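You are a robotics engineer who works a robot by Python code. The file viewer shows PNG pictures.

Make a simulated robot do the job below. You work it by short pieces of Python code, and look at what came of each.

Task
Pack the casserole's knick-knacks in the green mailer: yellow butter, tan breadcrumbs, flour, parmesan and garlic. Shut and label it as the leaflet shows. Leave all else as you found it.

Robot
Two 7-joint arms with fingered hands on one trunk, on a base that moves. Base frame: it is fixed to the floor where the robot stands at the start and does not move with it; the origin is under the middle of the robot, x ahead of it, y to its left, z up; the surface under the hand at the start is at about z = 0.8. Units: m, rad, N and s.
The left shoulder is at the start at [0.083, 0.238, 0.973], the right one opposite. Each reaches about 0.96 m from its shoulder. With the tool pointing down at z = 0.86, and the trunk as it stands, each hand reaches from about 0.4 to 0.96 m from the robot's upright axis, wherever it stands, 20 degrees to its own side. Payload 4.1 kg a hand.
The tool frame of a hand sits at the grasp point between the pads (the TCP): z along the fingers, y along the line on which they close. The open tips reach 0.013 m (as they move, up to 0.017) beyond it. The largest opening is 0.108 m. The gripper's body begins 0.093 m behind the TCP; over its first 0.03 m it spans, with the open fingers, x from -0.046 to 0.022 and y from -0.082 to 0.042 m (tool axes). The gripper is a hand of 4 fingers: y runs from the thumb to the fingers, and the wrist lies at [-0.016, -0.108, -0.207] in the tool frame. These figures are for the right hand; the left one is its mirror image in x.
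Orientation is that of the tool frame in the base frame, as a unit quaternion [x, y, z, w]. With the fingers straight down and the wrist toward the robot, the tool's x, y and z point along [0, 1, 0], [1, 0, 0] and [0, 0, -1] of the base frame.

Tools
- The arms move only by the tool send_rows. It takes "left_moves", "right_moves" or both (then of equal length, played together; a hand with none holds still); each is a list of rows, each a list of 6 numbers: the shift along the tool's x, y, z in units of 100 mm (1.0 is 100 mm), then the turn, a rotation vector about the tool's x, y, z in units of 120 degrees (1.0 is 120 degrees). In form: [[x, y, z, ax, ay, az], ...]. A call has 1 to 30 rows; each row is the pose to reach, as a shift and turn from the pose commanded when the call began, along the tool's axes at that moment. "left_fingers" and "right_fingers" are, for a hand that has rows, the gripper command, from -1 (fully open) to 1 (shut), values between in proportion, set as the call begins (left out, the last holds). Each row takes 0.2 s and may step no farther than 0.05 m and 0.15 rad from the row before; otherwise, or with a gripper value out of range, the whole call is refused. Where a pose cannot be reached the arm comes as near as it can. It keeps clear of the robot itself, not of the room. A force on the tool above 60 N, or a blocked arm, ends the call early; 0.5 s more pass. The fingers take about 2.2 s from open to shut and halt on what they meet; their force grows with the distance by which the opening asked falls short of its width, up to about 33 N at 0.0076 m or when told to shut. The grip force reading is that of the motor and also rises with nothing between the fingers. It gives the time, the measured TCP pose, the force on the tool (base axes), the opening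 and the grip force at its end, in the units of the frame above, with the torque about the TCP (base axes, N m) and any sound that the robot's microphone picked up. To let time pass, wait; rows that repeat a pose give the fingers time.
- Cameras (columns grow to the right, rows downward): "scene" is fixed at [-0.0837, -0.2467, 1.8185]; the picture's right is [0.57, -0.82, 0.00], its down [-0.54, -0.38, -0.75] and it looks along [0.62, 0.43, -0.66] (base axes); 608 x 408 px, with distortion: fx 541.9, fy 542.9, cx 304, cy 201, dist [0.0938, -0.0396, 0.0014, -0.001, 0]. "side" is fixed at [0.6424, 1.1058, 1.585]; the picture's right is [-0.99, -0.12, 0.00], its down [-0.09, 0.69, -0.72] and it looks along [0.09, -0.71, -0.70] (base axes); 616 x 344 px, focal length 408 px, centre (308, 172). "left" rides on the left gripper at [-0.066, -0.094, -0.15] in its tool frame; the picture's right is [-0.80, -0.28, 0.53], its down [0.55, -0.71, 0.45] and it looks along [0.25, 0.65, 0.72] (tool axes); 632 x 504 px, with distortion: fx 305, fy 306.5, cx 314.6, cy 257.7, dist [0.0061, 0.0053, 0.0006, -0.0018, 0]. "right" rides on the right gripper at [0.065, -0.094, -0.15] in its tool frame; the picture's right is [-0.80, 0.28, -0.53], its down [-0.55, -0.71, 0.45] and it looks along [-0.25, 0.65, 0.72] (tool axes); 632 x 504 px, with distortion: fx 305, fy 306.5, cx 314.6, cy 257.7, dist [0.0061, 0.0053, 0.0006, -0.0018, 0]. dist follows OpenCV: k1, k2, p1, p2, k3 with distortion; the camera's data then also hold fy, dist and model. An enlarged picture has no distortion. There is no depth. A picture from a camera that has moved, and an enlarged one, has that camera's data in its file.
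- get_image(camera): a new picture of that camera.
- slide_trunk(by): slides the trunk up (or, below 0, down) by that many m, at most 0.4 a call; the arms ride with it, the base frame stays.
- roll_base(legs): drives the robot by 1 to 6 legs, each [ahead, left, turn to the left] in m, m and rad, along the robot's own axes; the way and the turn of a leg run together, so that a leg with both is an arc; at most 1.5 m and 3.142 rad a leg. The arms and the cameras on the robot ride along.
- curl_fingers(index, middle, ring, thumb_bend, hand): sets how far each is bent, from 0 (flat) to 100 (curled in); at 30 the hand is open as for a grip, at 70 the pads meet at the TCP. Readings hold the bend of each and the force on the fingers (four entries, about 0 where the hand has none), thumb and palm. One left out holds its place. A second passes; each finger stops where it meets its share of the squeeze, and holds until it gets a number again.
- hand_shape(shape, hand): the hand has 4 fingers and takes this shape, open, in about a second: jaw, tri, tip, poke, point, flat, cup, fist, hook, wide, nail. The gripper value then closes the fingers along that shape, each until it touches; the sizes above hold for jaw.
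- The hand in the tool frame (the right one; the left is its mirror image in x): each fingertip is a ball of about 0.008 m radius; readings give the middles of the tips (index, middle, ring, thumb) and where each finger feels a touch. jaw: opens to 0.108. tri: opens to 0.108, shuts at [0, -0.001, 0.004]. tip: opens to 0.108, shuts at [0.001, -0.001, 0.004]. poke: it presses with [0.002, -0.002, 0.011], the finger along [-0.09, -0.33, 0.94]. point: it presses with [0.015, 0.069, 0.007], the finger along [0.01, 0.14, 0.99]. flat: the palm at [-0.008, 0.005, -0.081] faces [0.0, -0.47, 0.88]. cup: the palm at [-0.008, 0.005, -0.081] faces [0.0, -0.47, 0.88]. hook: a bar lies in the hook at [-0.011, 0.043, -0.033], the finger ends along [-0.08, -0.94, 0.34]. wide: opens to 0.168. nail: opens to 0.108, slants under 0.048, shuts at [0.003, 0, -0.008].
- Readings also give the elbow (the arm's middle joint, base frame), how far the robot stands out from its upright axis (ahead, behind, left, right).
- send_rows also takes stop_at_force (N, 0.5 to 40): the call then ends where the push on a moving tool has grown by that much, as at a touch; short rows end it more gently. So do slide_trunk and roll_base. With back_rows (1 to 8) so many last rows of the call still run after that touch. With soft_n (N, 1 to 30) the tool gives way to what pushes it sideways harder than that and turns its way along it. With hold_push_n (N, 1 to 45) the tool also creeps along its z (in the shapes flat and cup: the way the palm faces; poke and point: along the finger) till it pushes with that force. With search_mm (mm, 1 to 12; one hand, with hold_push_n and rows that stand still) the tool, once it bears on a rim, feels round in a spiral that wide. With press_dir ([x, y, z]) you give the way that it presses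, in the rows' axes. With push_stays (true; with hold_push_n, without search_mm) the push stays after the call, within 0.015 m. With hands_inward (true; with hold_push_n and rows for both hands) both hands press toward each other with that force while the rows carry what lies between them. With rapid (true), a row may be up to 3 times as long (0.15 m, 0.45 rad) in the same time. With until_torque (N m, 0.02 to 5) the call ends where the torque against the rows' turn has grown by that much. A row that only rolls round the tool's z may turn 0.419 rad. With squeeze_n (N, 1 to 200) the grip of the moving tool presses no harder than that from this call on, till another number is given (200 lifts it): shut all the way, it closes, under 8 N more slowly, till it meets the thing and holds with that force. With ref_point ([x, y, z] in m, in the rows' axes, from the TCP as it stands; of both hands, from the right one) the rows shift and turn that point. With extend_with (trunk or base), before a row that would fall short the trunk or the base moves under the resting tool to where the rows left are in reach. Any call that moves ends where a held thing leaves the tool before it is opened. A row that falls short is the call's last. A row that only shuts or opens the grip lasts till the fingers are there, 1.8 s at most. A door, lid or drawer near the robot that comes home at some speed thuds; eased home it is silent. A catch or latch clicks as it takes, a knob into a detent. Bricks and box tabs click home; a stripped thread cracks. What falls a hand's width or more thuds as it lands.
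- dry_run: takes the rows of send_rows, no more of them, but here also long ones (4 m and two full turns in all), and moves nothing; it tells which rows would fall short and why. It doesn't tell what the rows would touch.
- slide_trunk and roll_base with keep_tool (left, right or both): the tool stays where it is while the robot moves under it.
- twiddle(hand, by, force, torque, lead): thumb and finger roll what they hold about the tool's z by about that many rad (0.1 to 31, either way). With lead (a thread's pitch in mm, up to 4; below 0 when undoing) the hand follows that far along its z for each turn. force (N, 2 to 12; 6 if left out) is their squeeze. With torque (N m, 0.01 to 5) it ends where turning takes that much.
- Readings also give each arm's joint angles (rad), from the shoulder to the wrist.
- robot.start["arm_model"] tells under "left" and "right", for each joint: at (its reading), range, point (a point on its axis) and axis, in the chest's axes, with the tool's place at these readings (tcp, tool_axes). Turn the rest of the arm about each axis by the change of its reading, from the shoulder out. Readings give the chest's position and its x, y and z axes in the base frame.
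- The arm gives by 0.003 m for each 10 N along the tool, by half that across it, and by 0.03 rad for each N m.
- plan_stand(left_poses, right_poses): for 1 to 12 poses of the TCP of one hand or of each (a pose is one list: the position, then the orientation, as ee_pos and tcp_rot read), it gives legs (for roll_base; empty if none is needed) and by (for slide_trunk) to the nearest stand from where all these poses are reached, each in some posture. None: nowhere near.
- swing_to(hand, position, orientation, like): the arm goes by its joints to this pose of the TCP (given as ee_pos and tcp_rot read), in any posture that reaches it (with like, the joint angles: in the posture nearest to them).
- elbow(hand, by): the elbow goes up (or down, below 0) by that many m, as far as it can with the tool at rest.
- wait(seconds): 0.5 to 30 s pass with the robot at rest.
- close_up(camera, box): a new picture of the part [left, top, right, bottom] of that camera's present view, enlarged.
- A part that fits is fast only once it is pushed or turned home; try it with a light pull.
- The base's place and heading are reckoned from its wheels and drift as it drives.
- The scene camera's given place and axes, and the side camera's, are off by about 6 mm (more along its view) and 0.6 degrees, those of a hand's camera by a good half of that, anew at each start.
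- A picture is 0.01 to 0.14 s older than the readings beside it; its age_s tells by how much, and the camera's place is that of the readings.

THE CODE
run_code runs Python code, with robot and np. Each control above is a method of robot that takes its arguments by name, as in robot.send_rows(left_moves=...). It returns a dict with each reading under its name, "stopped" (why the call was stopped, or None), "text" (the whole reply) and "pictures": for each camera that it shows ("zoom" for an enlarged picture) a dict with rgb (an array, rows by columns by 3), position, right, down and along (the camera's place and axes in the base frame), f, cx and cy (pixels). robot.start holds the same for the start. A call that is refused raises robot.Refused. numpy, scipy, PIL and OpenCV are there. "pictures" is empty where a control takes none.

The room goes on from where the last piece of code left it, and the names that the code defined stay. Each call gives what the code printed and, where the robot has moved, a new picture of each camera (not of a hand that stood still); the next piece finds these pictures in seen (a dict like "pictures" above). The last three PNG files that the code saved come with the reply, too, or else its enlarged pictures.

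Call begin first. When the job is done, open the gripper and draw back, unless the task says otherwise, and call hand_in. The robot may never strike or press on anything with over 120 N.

Request:
begin()

```text
The code runs in /workdir/runs/start0.
time_s: 0.0
left_ee_pos: [0.4913, 0.4089, 1.0099]
left_tcp_rot: [0.707, 0.707, -0.002, 0.0]
left_wrist_force: [0.2, 0.2, 1.3]
left_moment: [0.01, -0.01, -0.03]
left_opening: 0.1079
left_grasp_force: 0.1
left_shape: jaw
left_bend: [30.0, 30.0, 30.0, 30.0]
left_finger forces: [0.0, 0.0, 0.0, 0.0, 0.1, 0.0]
left_fingertips: [[-0.0088, 0.061, 0.0036], [0.0101, 0.0614, 0.0041], [0.0281, 0.0621, -0.0001], [0.0069, -0.0605, 0.0021]]
left_joint angles: [0.637, 1.593, 0.115, 2.258, 1.592, -1.66, 0.862]
left_elbow: [0.1671, 0.6084, 1.0224]
right_ee_pos: [0.5613, -0.0269, 1.0214]
right_tcp_rot: [0.707, 0.707, -0.001, 0.0]
right_wrist_force: [0.0, -0.1, 0.9]
right_moment: [0.01, -0.01, -0.05]
right_opening: 0.1076
right_grasp_force: 0.1
right_shape: jaw
right_bend: [30.0, 30.0, 30.0, 30.0]
right_finger forces: [0.0, 0.0, 0.1, 0.2, 0.0, 0.0]
right_fingertips: [[0.009, 0.0618, 0.0041], [-0.01, 0.0617, 0.0036], [-0.0275, 0.0618, 0.0012], [-0.007, -0.0607, 0.0021]]
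right_joint angles: [1.834, 0.833, -1.012, 1.71, -1.766, 1.733, -1.904]
right_elbow: [0.4184, -0.3641, 1.1449]
trunk travel left (down, up): [-0.475, 0.465]
robot x, y, heading: [0.0017, -0.0001, 0.001]
stands out: [0.643, 0.289, 0.684, 0.434]
chest position: [0.0036, 0.0023, 0.9685]
chest axes: [[1.0, 0.0, -0.0035], [0.0, 1.0, -0.0015], [0.0035, 0.0015, 1.0]]
at 0 s; pictures: scene, right, left, side
```

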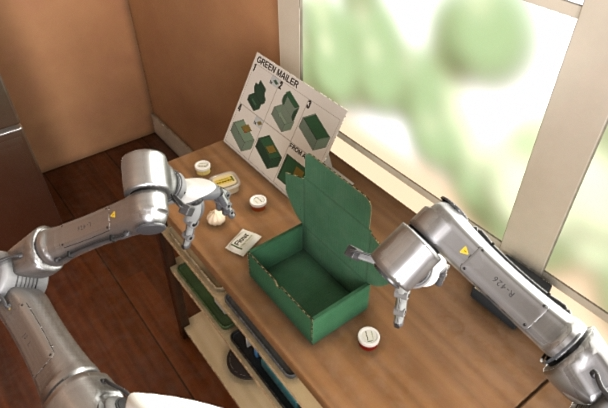

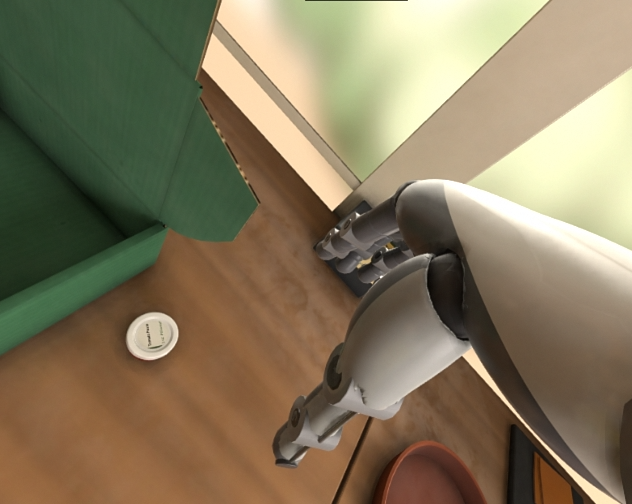

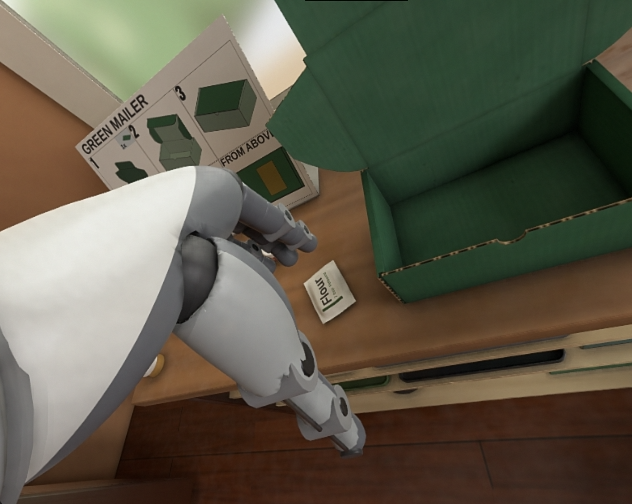

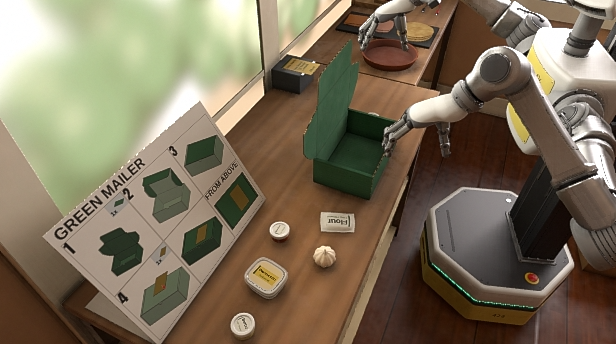

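```python
from PIL import Image
def save(p,name):
    Image.fromarray(np.asarray(p['rgb']).astype(np.uint8)).save(name)
r=robot.close_up(camera='side',box=[30,90,290,344]); print(r['text']); save(r['pictures']['zoom'],'a.png')
r=robot.close_up(camera='side',box=[215,195,385,344]); save(r['pictures']['zoom'],'b.png')
r=robot.close_up(camera='scene',box=[215,45,355,195]); save(r['pictures']['zoom'],'c.png')
print(robot.start.keys())
print(robot.start['arm_model'])
```

```text
1.35 times; it has an f, cx and cy of its own
dict_keys(['stopped', 'text', 'time_s', 'left_ee_pos', 'left_tcp_rot', 'left_wrist_force', 'left_moment', 'left_opening', 'left_grasp_force', 'left_shape', 'left_bend', 'left_finger forces', 'left_fingertips', 'left_joint angles', 'left_elbow', 'right_ee_pos', 'right_tcp_rot', 'right_wrist_force', 'right_moment', 'right_opening', 'right_grasp_force', 'right_shape', 'right_bend', 'right_finger forces', 'right_fingertips', 'right_joint angles', 'right_elbow', 'trunk travel left (down, up)', 'robot x, y, heading', 'stands out', 'chest position', 'chest axes', 'pictures', 'arm_model'])
{'left': {'at': [0.63652, 1.59296, 0.11589, 2.25811, 1.59244, -1.66068, 0.86167], 'range': [[-1.15192, 2.96706], [-0.40143, 2.56563], [-2.56563, 2.56563], [0.03491, 2.51327], [-2.86234, 2.86234], [-2.00713, 2.00713], [-3.00197, 3.00197]], 'point': [[0.0666, 0.1643, 0.0008], [0.0795, 0.2366, 0.005], [0.0982, 0.3496, 0.0137], [0.1649, 0.6078, 0.0547], [0.2322, 0.5484, 0.1187], [0.3751, 0.4209, 0.2528], [0.4084, 0.421, 0.2091]], 'axis': [[0.001, -0.9549, -0.2969], [0.8022, -0.1765, 0.5704], [-0.1628, -0.9838, -0.0754], [0.6634, -0.0525, -0.7464], [-0.4612, 0.7568, -0.4632], [-0.6034, -0.6503, -0.4616], [-0.6065, -0.0015, 0.7951]], 'slides': [False, False, False, False, False, False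, False], 'tcp': [0.4845, 0.4051, 0.0464], 'tool_axes': [[0.0001, 1.0, 0.002], [1.0, -0.0001, 0.0059], [0.0059, 0.002, -1.0]]}, 'right': {'at': [1.83364, 0.83322, -1.01264, 1.71112, -1.76558, 1.73381, -1.90485], 'range': [[-1.15192, 2.96706], [-0.40143, 2.56563], [-2.56563, 2.56563], [0.03491, 2.51327], [-2.86234, 2.86234], [-2.00713, 2.00713], [-3.00197, 3.00197]], 'point': [[0.0666, -0.1671, 0.0003], [0.0875, -0.2326, 0.0264], [0.1829, -0.2809, 0.0685], [0.4142, -0.3656, 0.1787], [0.4581, -0.2765, 0.2264], [0.4448, -0.0459, 0.2625], [0.4781, -0.0458, 0.2188]], 'axis': [[-0.001, -0.9558, 0.2941], [0.263, -0.284, -0.922], [0.8303, -0.4201, 0.3662], [-0.4833, -0.2155, 0.8485], [0.1587, 0.9316, 0.327], [-0.7512, 0.3289, -0.5724], [0.6065, 0.0016, -0.795]], 'slides': [False, False, False, False, False, False, False], 'tcp': [0.5542, -0.0293, 0.0562], 'tool_axes': [[-0.0001, 1.0, 0.002], [1.0, 0.0001, 0.0059], [0.0059, 0.002, -1.0]]}}
at 0 s; pictures: a.png, b.png, c.png
```

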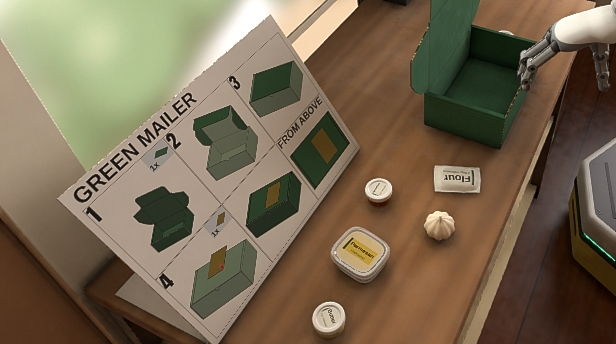

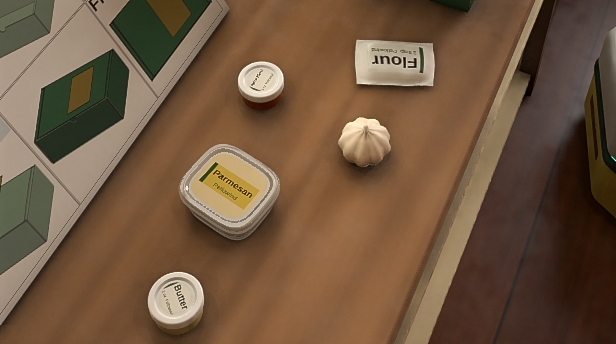

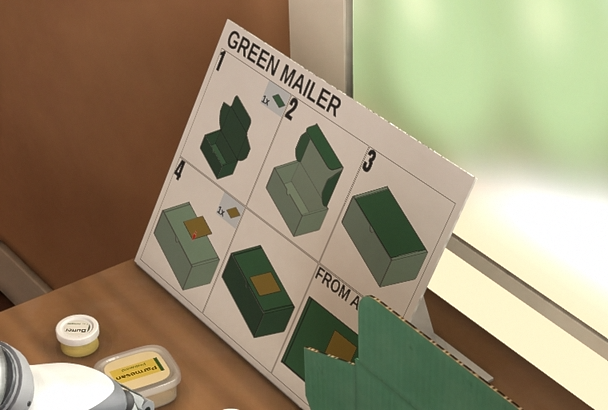

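```python
r=robot.close_up(camera='scene',box=[228,58,318,128]); save(r['pictures']['zoom'],'a.png')
r=robot.close_up(camera='scene',box=[222,105,312,185]); save(r['pictures']['zoom'],'b.png')
r=robot.close_up(camera='side',box=[85,150,215,270]); save(r['pictures']['zoom'],'c.png')
print({k:(v if k!='rgb' else v.shape) for k,v in r['pictures']['zoom'].items()})
```

```text
{'position': array([0.6424, 1.1058, 1.585 ]), 'right': array([-0.9925, -0.1222,  0.    ]), 'down': array([-0.0852,  0.6916, -0.7172]), 'along': array([ 0.0877, -0.7118, -0.6969]), 'f': 1169.3, 'cx': 760.9, 'cy': 63.1, 'age_s': 0.023, 'rgb': (344, 616, 3)}
at 0 s; pictures: a.png, b.png, c.png
```

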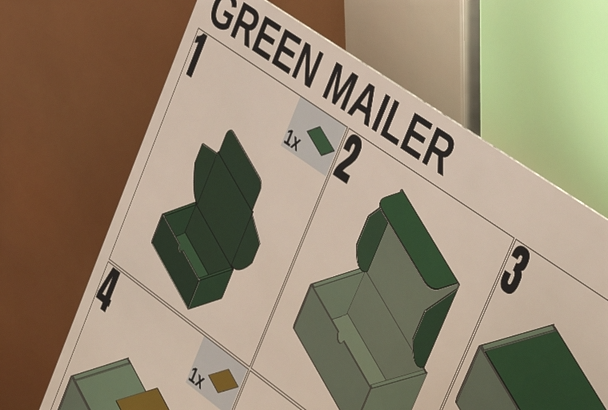

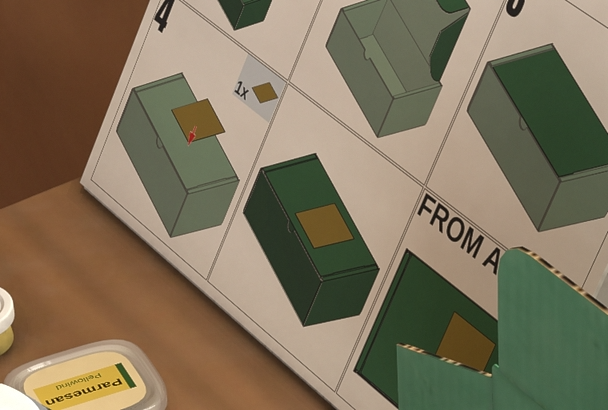

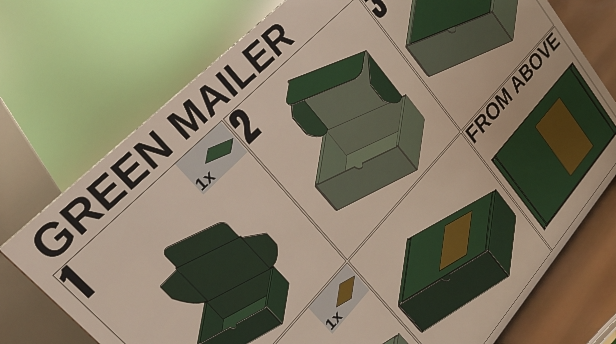

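```python
r=robot.close_up(camera='side',box=[250,210,310,250]); save(r['pictures']['zoom'],'a.png')
r=robot.close_up(camera='side',box=[260,0,450,110]); save(r['pictures']['zoom'],'b.png')
r=robot.close_up(camera='right',box=[105,295,205,375]); save(r['pictures']['zoom'],'c.png')
```

```text
at 0 s; pictures: a.png, b.png, c.png
```

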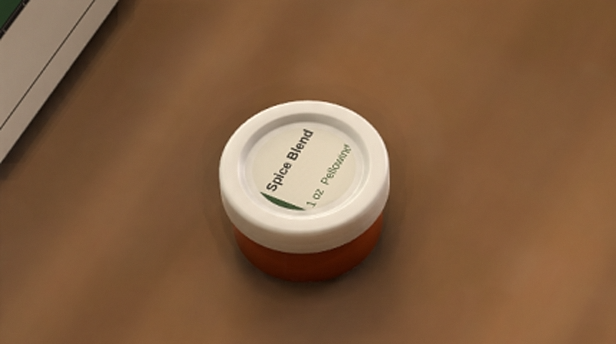

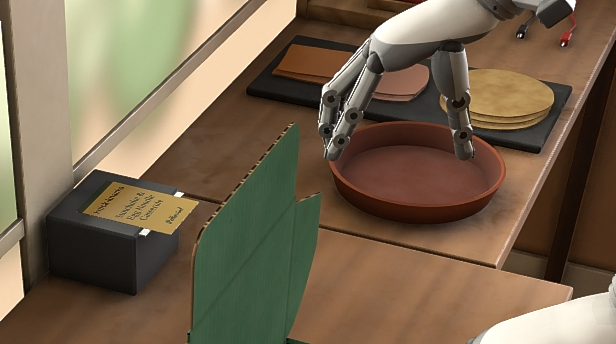

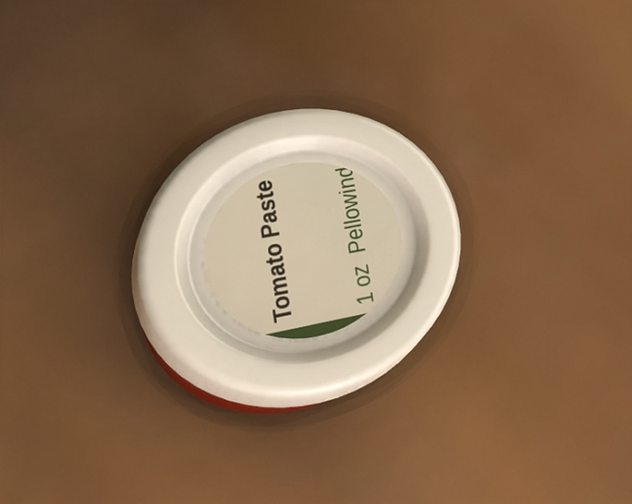

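```python
r=robot.close_up(camera='side',box=[280,30,440,220]); save(r['pictures']['zoom'],'a.png')
r=robot.close_up(camera='scene',box=[150,140,330,300]); save(r['pictures']['zoom'],'b.png')
r=robot.close_up(camera='scene',box=[160,250,400,408]); save(r['pictures']['zoom'],'c.png')
```

```text
at 0 s; pictures: a.png, b.png, c.png
```

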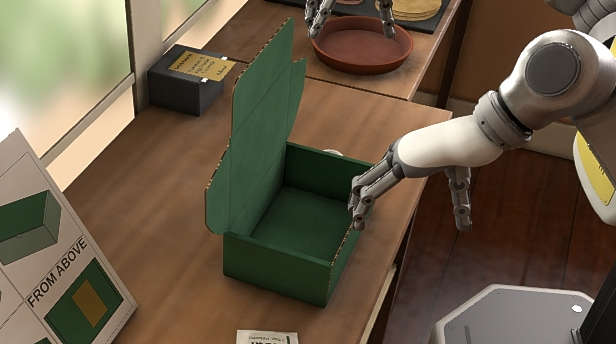

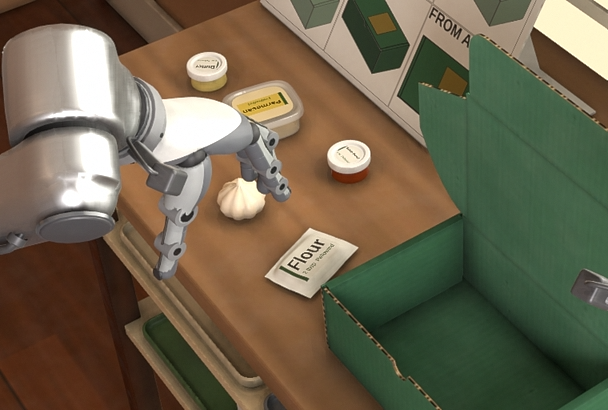

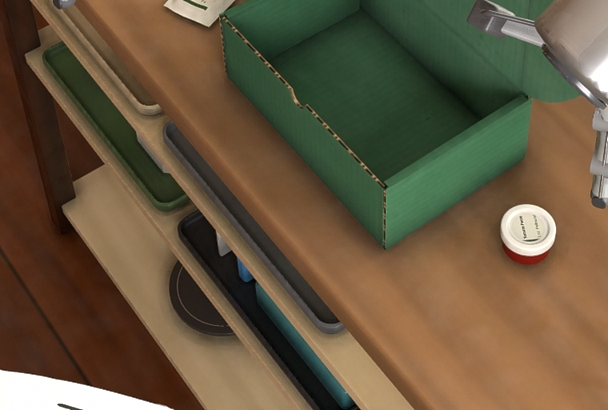

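```python
import cv2
from scipy.spatial.transform import Rotation as Rot
def ray(p,u,v):
    f=p['f']; fy=p.get('fy',f); 
    if 'dist' in p and p['dist'] is not None:
        K=np.array([[f,0,p['cx']],[0,fy,p['cy']],[0,0,1.]])
        x,y=cv2.undistortPoints(np.array([[[u,v]]],float),K,np.array(p['dist'],float))[0,0]
    else:
        x=(u-p['cx'])/f; y=(v-p['cy'])/fy
    d=np.array(p['right'])*x+np.array(p['down'])*y+np.array(p['along'])
    return np.array(p['position'],float),d/np.linalg.norm(d)
def onz(p,u,v,z):
    o,d=ray(p,u,v); return o+d*(z-o[2])/d[2]
def tri(*obs):
    A=np.zeros((3,3));b=np.zeros(3);R=[]
    for p,u,v in obs:
        o,d=ray(p,u,v); M=np.eye(3)-np.outer(d,d); A+=M;b+=M@o;R.append((o,M))
    X=np.linalg.solve(A,b)
    return X,[float(np.linalg.norm(M@(X-o))) for o,M in R]
def proj(p,X):
    X=np.atleast_2d(np.array(X,float))-np.array(p['position'])
    c=np.stack([X@np.array(p['right']),X@np.array(p['down']),X@np.array(p['along'])],1)
    f=p['f']; fy=p.get('fy',f)
    K=np.array([[f,0,p['cx']],[0,fy,p['cy']],[0,0,1.]])
    dist=np.array(p['dist'],float) if p.get('dist') is not None else np.zeros(5)
    return cv2.projectPoints(c,np.zeros(3),np.zeros(3),K,dist)[0][:,0]
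np.set_printoptions(precision=4,suppress=True,linewidth=160)
S0=robot.start['pictures']
for k in S0: print(k,{a:b for a,b in S0[k].items() if a!='rgb'})
sc,sd,L0,R0=S0['scene'],S0['side'],S0['left'],S0['right']
print('flour',tri((sc,243,242),(sd,337,222),(L0,329,292)))
print('garlic',tri((sc,215,217),(sd,324,256)))
print('butter',tri((sc,203,165),(sd,243,323)))
print('parm',tri((sc,225,181),(sd,266,275)))
print('spice',tri((sc,258,200),(sd,279,229)))
print('tomato',tri((sc,369,336),(R0,152,335)))
print('box FL top',tri((sc,249,257),(L0,380,276),(sd,374,176)))
print('box FL bot',tri((sc,250,275),(L0,403,303),(sd,370,199)))
print('box BL top',tri((sc,302,226),(L0,362,170),(sd,312,160)))
print('box BR top',tri((sc,369,284),(L0,594,61),(R0,164,226)))
print('box FR top',onz(sc,312,320,0.875), 'bot',onz(sc,312,343,0.8))
print('edge',onz(sc,260,335,0.8),onz(sc,320,404,0.8),onz(sd,345,330,0.8),onz(sd,420,150,0.8))
```

```text
scene {'position': array([-0.0837, -0.2467,  1.8185]), 'right': array([ 0.5727, -0.8198,  0.    ]), 'down': array([-0.5384, -0.3761, -0.7541]), 'along': array([ 0.6182,  0.4318, -0.6568]), 'f': 541.9, 'cx': 304.0, 'cy': 201.0, 'fy': 542.9, 'dist': array([ 0.0938, -0.0396,  0.0014, -0.001 ,  0.    ]), 'model': 'radial', 'age_s': 0.033}
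right {'position': array([0.4676, 0.039 , 1.1714]), 'right': array([ 0.2848, -0.7964,  0.5336]), 'down': array([-0.7056, -0.5509, -0.4456]), 'along': array([ 0.6489, -0.2496, -0.7188]), 'f': 305.0, 'cx': 314.6, 'cy': 257.7, 'fy': 306.5, 'dist': array([ 0.0061,  0.0053,  0.0006, -0.0018,  0.    ]), 'model': 'radial', 'age_s': 0.046}
left {'position': array([0.3985, 0.3415, 1.1595]), 'right': array([-0.2847, -0.7982, -0.531 ]), 'down': array([-0.7051,  0.5496, -0.4479]), 'along': array([ 0.6493,  0.2468, -0.7193]), 'f': 305.0, 'cx': 314.6, 'cy': 257.7, 'fy': 306.5, 'dist': array([ 0.0061,  0.0053,  0.0006, -0.0018,  0.    ]), 'model': 'radial', 'age_s': 0.041}
side {'position': array([0.6424, 1.1058, 1.585 ]), 'right': array([-0.9925, -0.1222,  0.    ]), 'down': array([-0.0852,  0.6916, -0.7172]), 'along': array([ 0.0877, -0.7118, -0.6969]), 'f': 407.9, 'cx': 308.0, 'cy': 172.0, 'age_s': 0.023}
flour (array([0.6514, 0.4648, 0.7957]), [0.001443952368393296, 0.002559564030349324, 0.0017641148651357538])
garlic (array([0.6716, 0.5782, 0.8095]), [0.0005964893758934074, 0.0005964893758935246])
butter (array([0.8155, 0.7568, 0.8183]), [0.002572361624528881, 0.0025723616245287625])
parm (array([0.7914, 0.6481, 0.8221]), [0.002990602286437961, 0.0029906022864379348])
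spice (array([0.7853, 0.5202, 0.8174]), [0.0021888841997181165, 0.002188884199718148])
tomato (array([0.5748, 0.0459, 0.8107]), [0.005224432930311902, 0.005224432930312042])
box FL top (array([0.5714, 0.373 , 0.8735]), [0.006561953615209713, 0.008358531182731364, 0.003552337390449748])
box FL bot (array([0.5734, 0.378 , 0.7961]), [0.0022703464633778226, 0.0036463891100449964, 0.004318443786808134])
box BL top (array([0.7299, 0.3277, 0.8729]), [0.004219117576711811, 0.007610501300230017, 0.00434174699504009])
box BR top (array([0.6486, 0.0942, 0.8838]), [0.005795405979812866, 0.0015878534004836592, 0.006241561054401893])
box FR top [0.5014 0.1413 0.875 ] bot [0.4978 0.138  0.8   ]
edge [0.449  0.2443 0.8   ] [0.3916 0.0464 0.8   ] [0.6139 0.7394 0.8   ] [0.4275 0.1724 0.8   ]
at 0 s; pictures: none, as the robot has not moved
```

```python
last=dict(robot.start)
CMD={}
def upd(r):
    global last
    for k,v in r.items():
        if k not in('pictures',): last[k]=v
    return r
def meas(h):
    return np.array(last[h+'_ee_pos'],float),Rot.from_quat(last[h+'_tcp_rot'])
def sync(h=None):
    for k in (['left','right'] if h is None else [h]): CMD[k]=meas(k)
sync()
RD=Rot.from_matrix(np.array([[0,1,0],[1,0,0],[0,0,-1.]]).T)
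def down(yaw=0,pitch=0,roll=0):
    # yaw about base z (deg); pitch>0: fingers swing forward (away from robot); roll about the forward axis
    return Rot.from_euler('z',yaw,degrees=True)*Rot.from_euler('x',roll,degrees=True)*Rot.from_euler('y',-pitch,degrees=True)*RD
def interp(p0,R0,p1,R1,step=0.04,ang=0.12,n=None):
    rv=(R0.inv()*R1).as_rotvec()
    if n is None: n=max(1,int(np.ceil(max(np.linalg.norm(p1-p0)/step,np.linalg.norm(rv)/ang)-1e-6)))
    return [(p0+(p1-p0)*i/n,R0*Rot.from_rotvec(rv*i/n)) for i in range(1,n+1)]
def torows(h,poses):
    p0,R0=CMD[h]
    return [list(map(float,np.r_[R0.inv().apply(p-p0)/0.1,(R0.inv()*R).as_rotvec()/np.radians(120)])) for p,R in poses]
def show(h,r=None):
    r=r or last
    p,R=meas(h)
    print(h,'t',last['time_s'],'pos',p,'cmd-meas',CMD[h][0]-p,'dang %.3f'%(CMD[h][1].inv()*R).magnitude(),'F',np.array(last[h+'_wrist_force']),'open',last[h+'_opening'],'grip',last[h+'_grasp_force'],'stop',r.get('stopped'))
def play(h,poses,fingers=None,quiet=False,**kw):
    r=None
    for i in range(0,len(poses),30):
        ch=poses[i:i+30]
        a={h+'_moves':torows(h,ch)}
        if fingers is not None and i==0: a[h+'_fingers']=fingers
        r=upd(robot.send_rows(**a,**kw))
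        if r['stopped'] or 'hold_push_n' in kw or 'soft_n' in kw: 
            sync(h)
            if r['stopped']: break
        else:
            CMD[h]=ch[-1]
            p,R=meas(h)
            if np.linalg.norm(p-ch[-1][0])>0.012: print('SHORT?',r['text'][:400]); sync(h); break
    if not quiet: show(h,r)
    return r
def path(h,wps,step=0.04,ang=0.12):
    p0,R0=CMD[h]; out=[]
    for p,R in wps:
        p=p0 if p is None else np.array(p,float); R=R0 if R is None else R
        out+=interp(p0,R0,p,R,step,ang); p0,R0=p,R
    return out
def go(h,p=None,R=None,step=0.04,ang=0.12,fingers=None,hold=0,**kw):
    ps=path(h,[(p,R)],step,ang); ps+= [ps[-1]]*hold
    return play(h,ps,fingers,**kw)
def dry(h,wps):
    p0,R0=CMD[h]; ps=[]
    for p,R in wps:
        p0=p0 if p is None else np.array(p,float); R0=R0 if R is None else R; ps.append((p0,R0))
    r=robot.dry_run(**{h+'_moves':torows(h,ps)}); print(r['text']); return r
def pic(c,name=None):
    p=robot.get_image(camera=c)['pictures'][c]
    if name: save(p,name)
    return p
def zoom(c,box,name=None):
    p=robot.close_up(camera=c,box=[int(b) for b in box])['pictures']['zoom']
    if name: save(p,name)
    return p
dry('left',[([0.55,0.42,1.12],down(-17,-25))])
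dry('right',[([0.5,-0.15,1.15],down(-17,0))])
```

```text
every row is in reach
left fingertips at the last pose, as now bent (base frame): [[0.597, 0.394, 1.092], [0.604, 0.412, 1.091], [0.611, 0.428, 1.095], [0.497, 0.441, 1.145]]
every row is in reach
right fingertips at the last pose, as now bent (base frame): [[0.56, -0.16, 1.145], [0.555, -0.178, 1.145], [0.55, -0.196, 1.149], [0.438, -0.14, 1.147]]
at 0 s; pictures: scene, side
```

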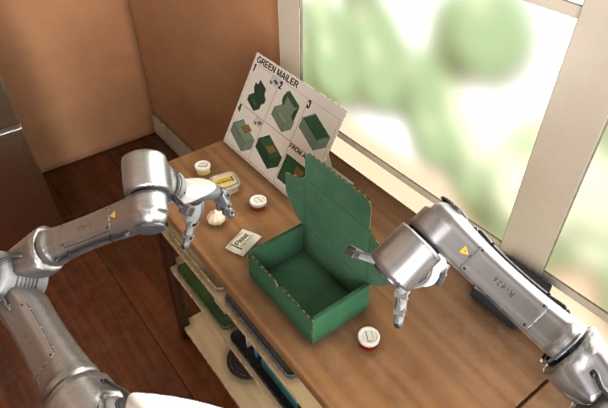

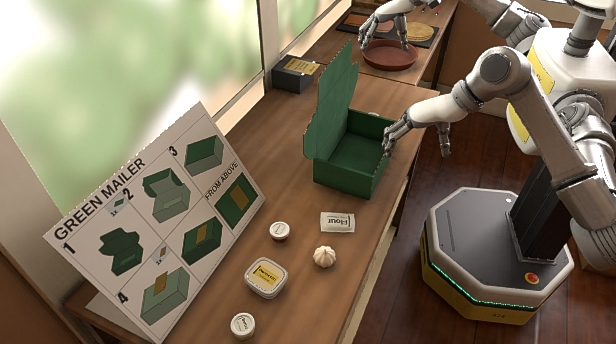

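```python
go('left',[0.55,0.42,1.12],down(-17,-25))
go('right',[0.45,-0.2,1.15],down(-17,0))
```

```text
left t 1.5 pos [0.5481 0.4203 1.1219] cmd-meas [ 0.0019 -0.0003 -0.0019] dang 0.005 F [ 0.8  0.3 -0.2] open 0.1075 grip 0.0 stop None
right t 4.2 pos [ 0.4475 -0.2028  1.1493] cmd-meas [0.0025 0.0028 0.0007] dang 0.008 F [ 0.3 -0.8 -0.4] open 0.1076 grip 0.0 stop None
at 4 s; pictures: scene, right, left, side
```

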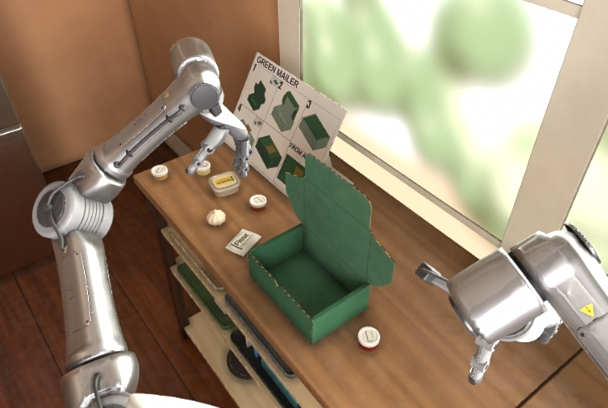

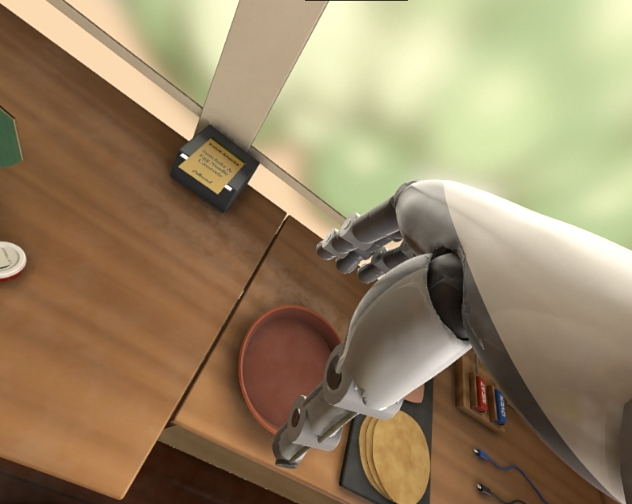

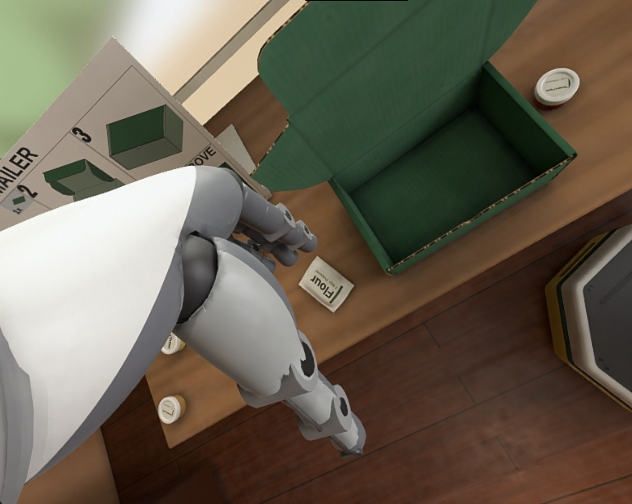

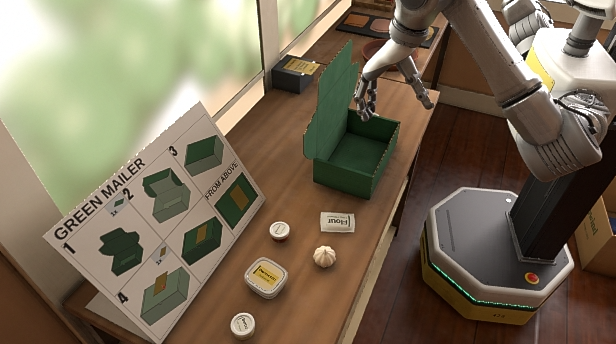

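```python
S1=dict(seen)
za=zoom('left',[135,380,210,440],'a.png')
zb=zoom('scene',[135,145,255,215],'b.png')
zc=zoom('right',[160,118,270,218],'c.png')
print(tri((S1['scene'],159,171),(S1['left'],169,409)))
```

```text
(array([0.7302, 0.8565, 0.8095]), [0.0028640957504211914, 0.0028640957504213146])
at 4 s; pictures: a.png, b.png, c.png
```

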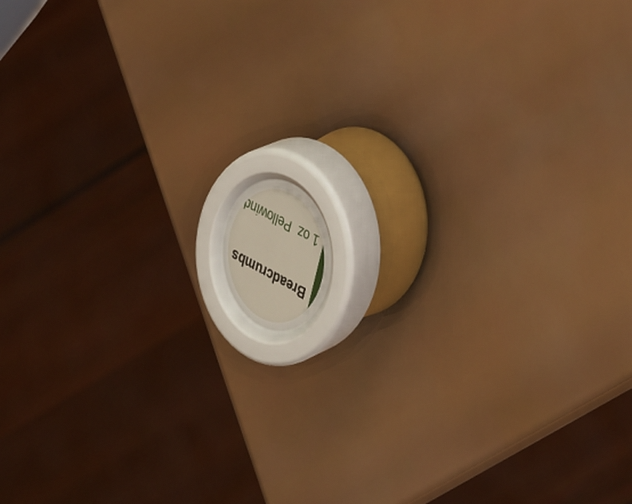

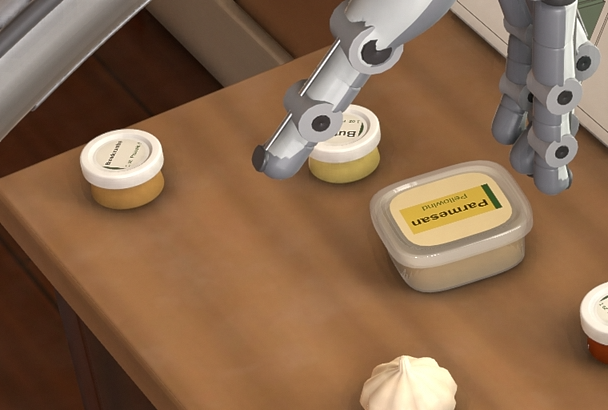

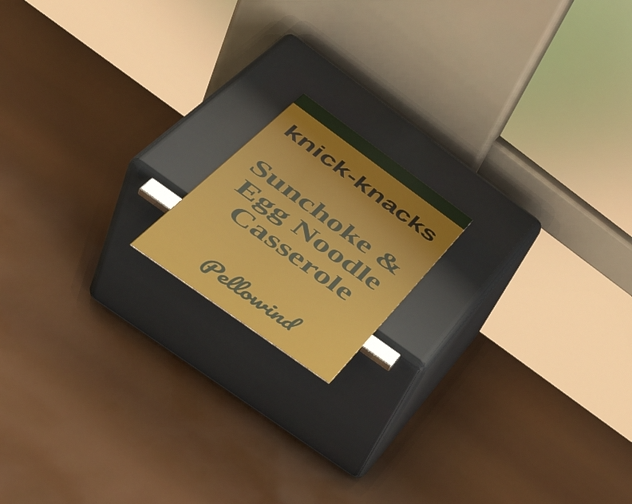

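```python
sd=S1['side']; sc=S1['scene']
for uv in [(578,252),(600,272),(615,275),(580,215)]: print(uv,onz(sd,*uv,0.0))
zoom('side',[416,100,616,344],'a.png')
print('table edge',[onz(sc,*uv,0.793) for uv in [(134,178),(200,262),(260,335),(320,404)]])
print('table edge side',[onz(sd,*uv,0.793) for uv in [(340,340),(380,250),(437,92)]])
print('left cam',[onz(S1['left'],*uv,0.793) for uv in [(171,448),(420,312),(631,192)]])
print('disp',tri((S1['right'],212,167),(sd,302,65)))
zoom('scene',[0,100,300,408],'b.png')
```

```text
(578, 252) [-0.4665 -0.1376  0.    ]
(600, 272) [-0.5266 -0.0379  0.    ]
(615, 275) [-0.5866 -0.0299  0.    ]
(580, 215) [-0.554  -0.3722 -0.    ]
table edge [array([0.6758, 0.9056, 0.793 ]), array([0.5373, 0.5093, 0.793 ]), array([0.4526, 0.2477, 0.793 ]), array([0.3949, 0.0484, 0.793 ])]
table edge side [array([0.6222, 0.7574, 0.793 ]), array([0.5438, 0.535 , 0.793 ]), array([ 0.3441, -0.1559,  0.793 ])]
left cam [array([0.6819, 0.9232, 0.793 ]), array([0.5076, 0.3964, 0.793 ]), array([0.4182, 0.1045, 0.793 ])]
disp (array([ 0.8156, -0.1401,  0.8724]), [0.0016795788099474938, 0.0016795788099474062])
at 4 s; pictures: a.png, b.png
```

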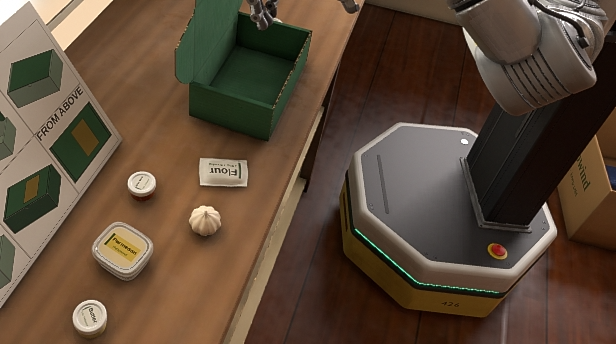

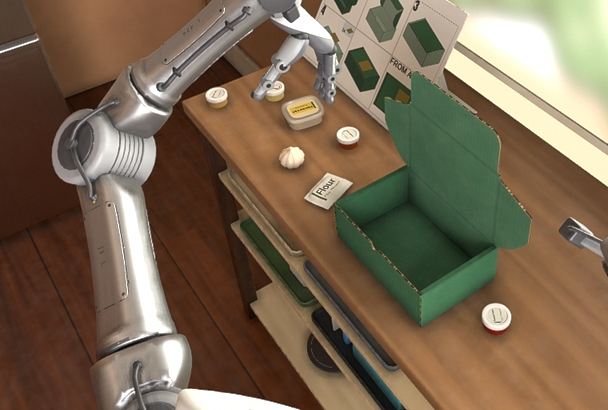

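```python
r=upd(robot.roll_base(legs=[[0.03,0.42,0],[0,0,-0.3107]])); print(r['text']); sync()
```

```text
time_s: 7.6
left_ee_pos: [0.6832, 0.6676, 1.1212]
left_tcp_rot: [0.864, 0.455, -0.098, -0.194]
left_wrist_force: [0.4, -0.6, 0.1]
left_moment: [0.02, 0.02, -0.01]
left_opening: 0.1075
left_grasp_force: 0.1
left_shape: jaw
left_bend: [30.0, 30.0, 30.0, 30.0]
left_finger forces: [0.0, 0.0, 0.1, 0.0, 0.1, 0.0]
left_fingertips: [[-0.0088, 0.061, 0.0036], [0.0101, 0.0614, 0.0041], [0.0281, 0.0621, -0.0001], [0.0069, -0.0605, 0.0021]]
left_joint angles: [1.761, 1.382, -0.925, 1.503, 1.866, -2.023, 0.353]
left_elbow: [0.4625, 0.8516, 1.1445]
right_ee_pos: [0.3998, 0.1082, 1.15]
right_tcp_rot: [0.884, 0.468, 0.001, -0.002]
right_wrist_force: [0.0, 0.5, -0.4]
right_moment: [0.04, -0.03, -0.02]
right_opening: 0.1076
right_grasp_force: 0.0
right_shape: jaw
right_bend: [30.0, 30.0, 30.0, 30.0]
right_finger forces: [0.0, 0.1, 0.1, 0.1, 0.0, 0.0]
right_fingertips: [[0.009, 0.0618, 0.0041], [-0.01, 0.0617, 0.0036], [-0.0275, 0.0618, 0.0012], [-0.007, -0.0607, 0.0021]]
right_joint angles: [2.26, 1.332, -1.269, 1.819, -1.388, 1.861, -1.897]
right_elbow: [0.1284, -0.0993, 1.2343]
trunk travel left (down, up): [-0.474, 0.466]
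robot x, y, heading: [0.0294, 0.4345, -0.302]
stands out: [0.643, 0.289, 0.598, 0.556]
chest position: [0.0357, 0.4334, 0.967]
chest axes: [[0.9537, -0.3008, -0.0036], [0.3008, 0.9537, 0.001], [0.0031, -0.0021, 1.0]]
at 8 s; pictures: scene, right, left, side
```

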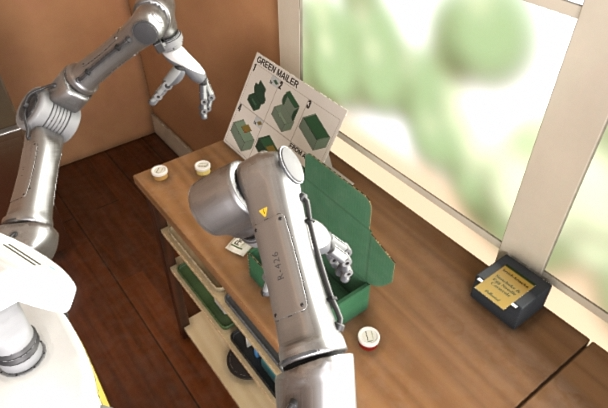

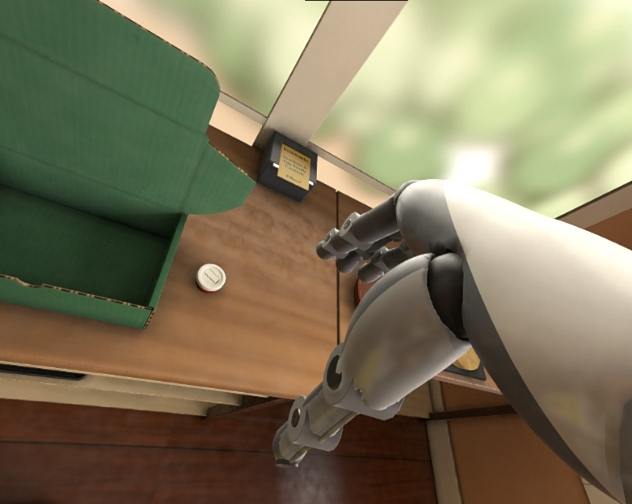

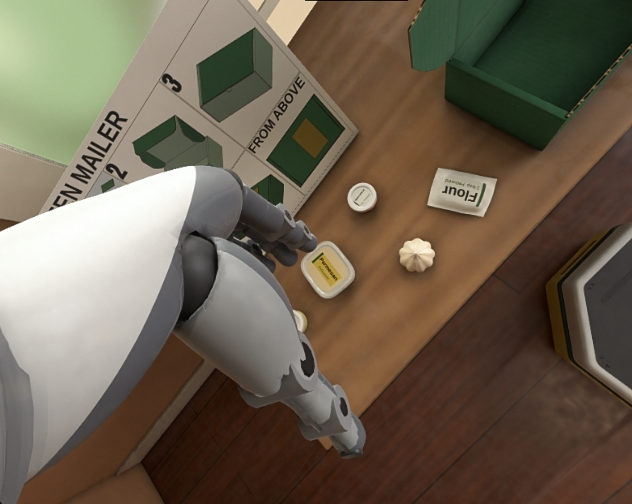

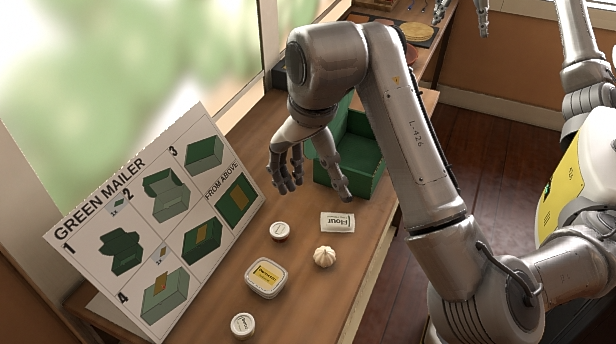

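```python
TH=-17.8
RT=Rot.from_euler('z',TH,degrees=True)
def B(u,v,z): return RT.apply([u,v,z])
def T(p): return RT.inv().apply(p)
def D(yaw=0,pitch=0,roll=0): return down(TH+yaw,pitch,roll)
def show(h,r=None):
    r=r or last
    p,R=meas(h)
    print(h,'t',last['time_s'],'T',T(p),'cmd-meas',T(CMD[h][0]-p),'dang %.3f'%(CMD[h][1].inv()*R).magnitude(),'F(T)',T(np.array(last[h+'_wrist_force'])).round(1),'open',last[h+'_opening'],'grip',last[h+'_grasp_force'],'stop',r.get('stopped'))
S2=dict(seen)
print('robot',T([0.0294,0.4345,0]))
print('leaflet',[T(tri((S0['scene'],*a),(S0['side'],*b))[0]) for a,b in [((257,52),(43,234)),((347,110),(201,100)),((223,141),(150,340))]])
go('left',B(0.42,0.95,1.08),D(0,8))
```

```text
robot [-0.1048  0.4227  0.    ]
leaflet [array([0.8234, 1.0664, 1.064 ]), array([0.8231, 0.6464, 1.0621]), array([0.6838, 1.0709, 0.8011])]
left t 9.9 T [0.4181 0.9526 1.0804] cmd-meas [ 0.0019 -0.0026 -0.0004] dang 0.006 F(T) [0.5 0.8 0.4] open 0.1075 grip 0.1 stop None
at 10 s; pictures: scene, left, side
```

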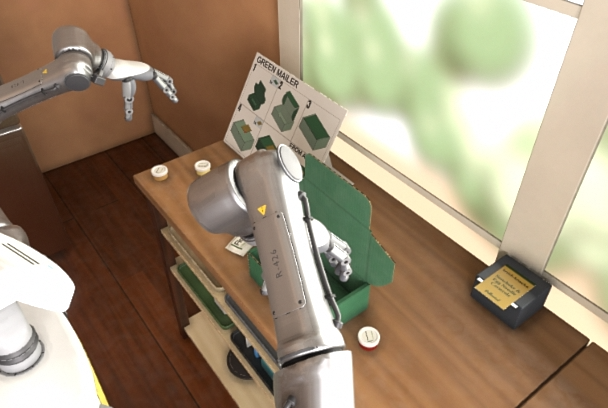

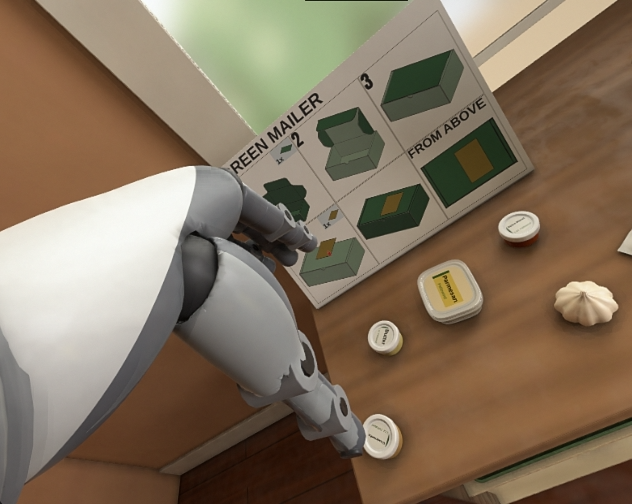

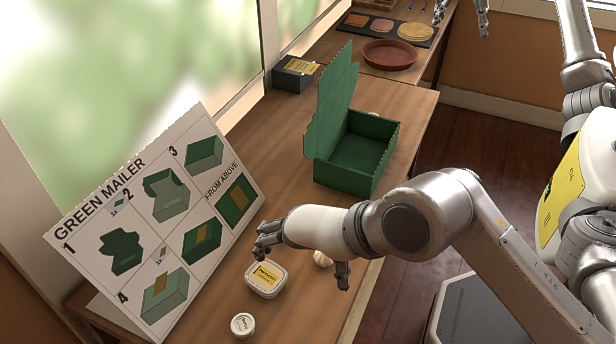

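```python
S3=dict(seen)
def rectify(p,O,ex,ey,w,h,s,name=None):
    # O, ex, ey in T frame; image of w x h metres at s px/m
    xs,ys=np.meshgrid(np.arange(int(w*s))/s,np.arange(int(h*s))/s)
    X=np.array(O)+xs.reshape(-1,1)*np.array(ex)+ys.reshape(-1,1)*np.array(ey)
    uv=proj(p,RT.apply(X)).reshape(xs.shape+(2,)).astype(np.float32)
    im=cv2.remap(np.ascontiguousarray(p['rgb']),uv[...,0],uv[...,1],cv2.INTER_CUBIC)
    if name: Image.fromarray(im).save(name)
    return im
z1=zoom('left',[290,20,480,200]); z2=zoom('left',[390,85,540,230]); z3=zoom('left',[285,165,445,300])
ey=np.array([0.6838-0.8234,0,0.8011-1.064]); ey/=np.linalg.norm(ey)
rectify(z1,[0.8234,0.94,1.064],[0,-1,0],ey,0.3,0.19,3200,'a.png')
rectify(z2,np.array([0.8234,0.81,1.064])+ey*0.15,[0,-1,0],ey,0.18,0.16,4500,'b.png')
rectify(z3,np.array([0.8234,1.07,1.064])+ey*0.15,[0,-1,0],ey,0.3,0.16,3200,'c.png')
```

```text
at 10 s; pictures: a.png, b.png, c.png
```

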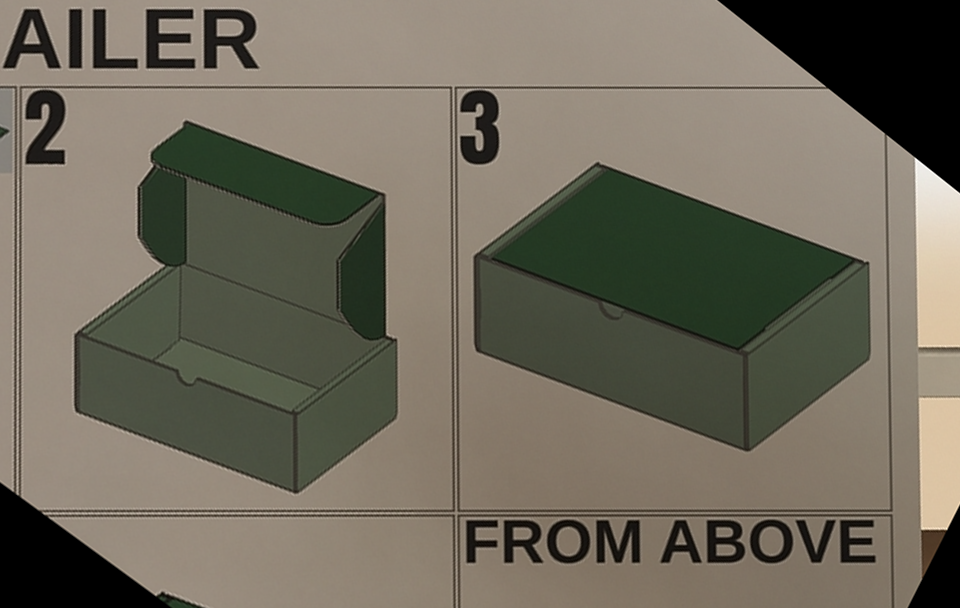

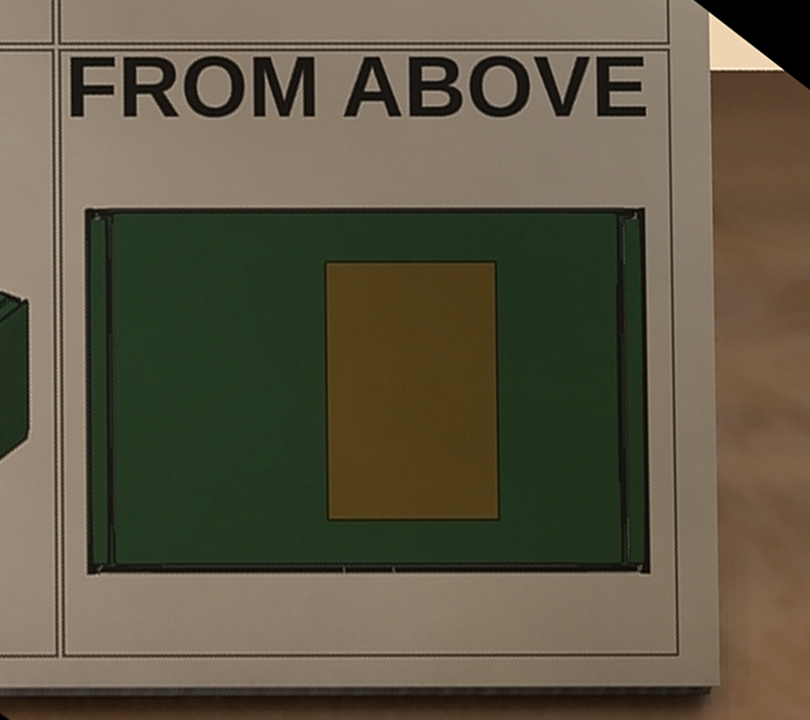

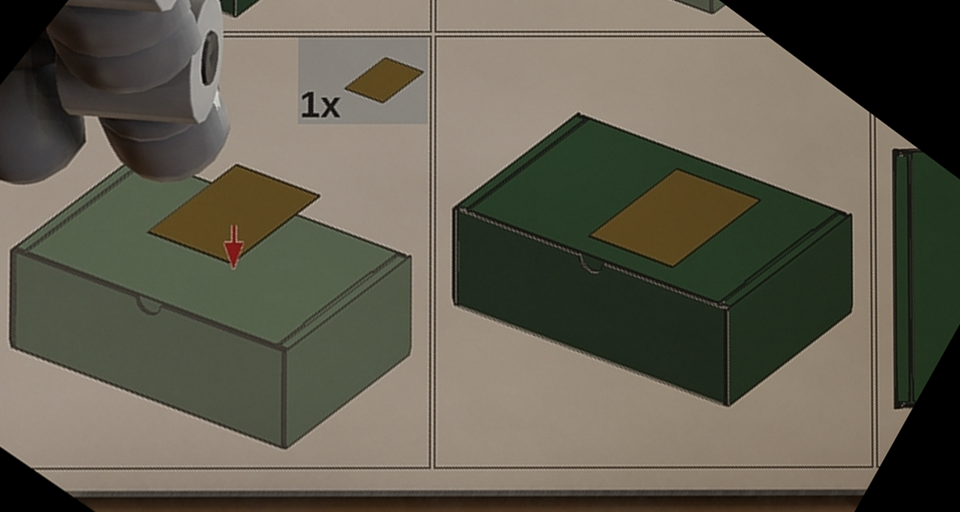

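```python
views={'left':[], 'right':[]}
def snap(h):
    r=upd(robot.wait(seconds=0.5))
    p=pic(h); p=dict(p); p['tcp']=meas(h); views[h].append(p); return p
snap('left')
for (u,v,z,yaw,pit,rol) in [(0.45,0.98,1.0,0,-15,0),(0.45,0.85,1.0,25,-10,0),(0.5,1.0,1.03,-25,-15,0),(0.42,0.8,1.05,30,10,10),(0.47,0.75,0.98,10,-20,-10)]:
    go('left',B(u,v,z),D(yaw,pit,rol)); snap('left')
ims=[np.asarray(p['rgb']) for p in views['left']]
Image.fromarray(np.vstack([np.hstack(ims[:3]),np.hstack(ims[3:6])])).save('a.png')
```

```text
left t 12.3 T [0.4487 0.9822 0.9991] cmd-meas [ 0.0013 -0.0022  0.0009] dang 0.006 F(T) [-0.3  0.   0.7] open 0.1075 grip 0.1 stop None
left t 14.6 T [0.4468 0.85   1.0007] cmd-meas [ 0.0032  0.     -0.0007] dang 0.001 F(T) [0.  0.5 1. ] open 0.1075 grip 0.0 stop None
left t 17.2 T [0.4984 1.0005 1.0303] cmd-meas [ 0.0016 -0.0005 -0.0003] dang 0.012 F(T) [0.4 0.2 0.1] open 0.1075 grip 0.0 stop None
left t 20.5 T [0.4168 0.8035 1.0496] cmd-meas [ 0.0032 -0.0035  0.0004] dang 0.007 F(T) [-0.2 -0.4 -0.6] open 0.1075 grip 0.2 stop None
left t 22.7 T [0.4675 0.7491 0.9824] cmd-meas [ 0.0025  0.0009 -0.0024] dang 0.010 F(T) [ 0.4 -0.1  0.6] open 0.1075 grip 0.0 stop None
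at 23 s; pictures: scene, left, side, a.png
```

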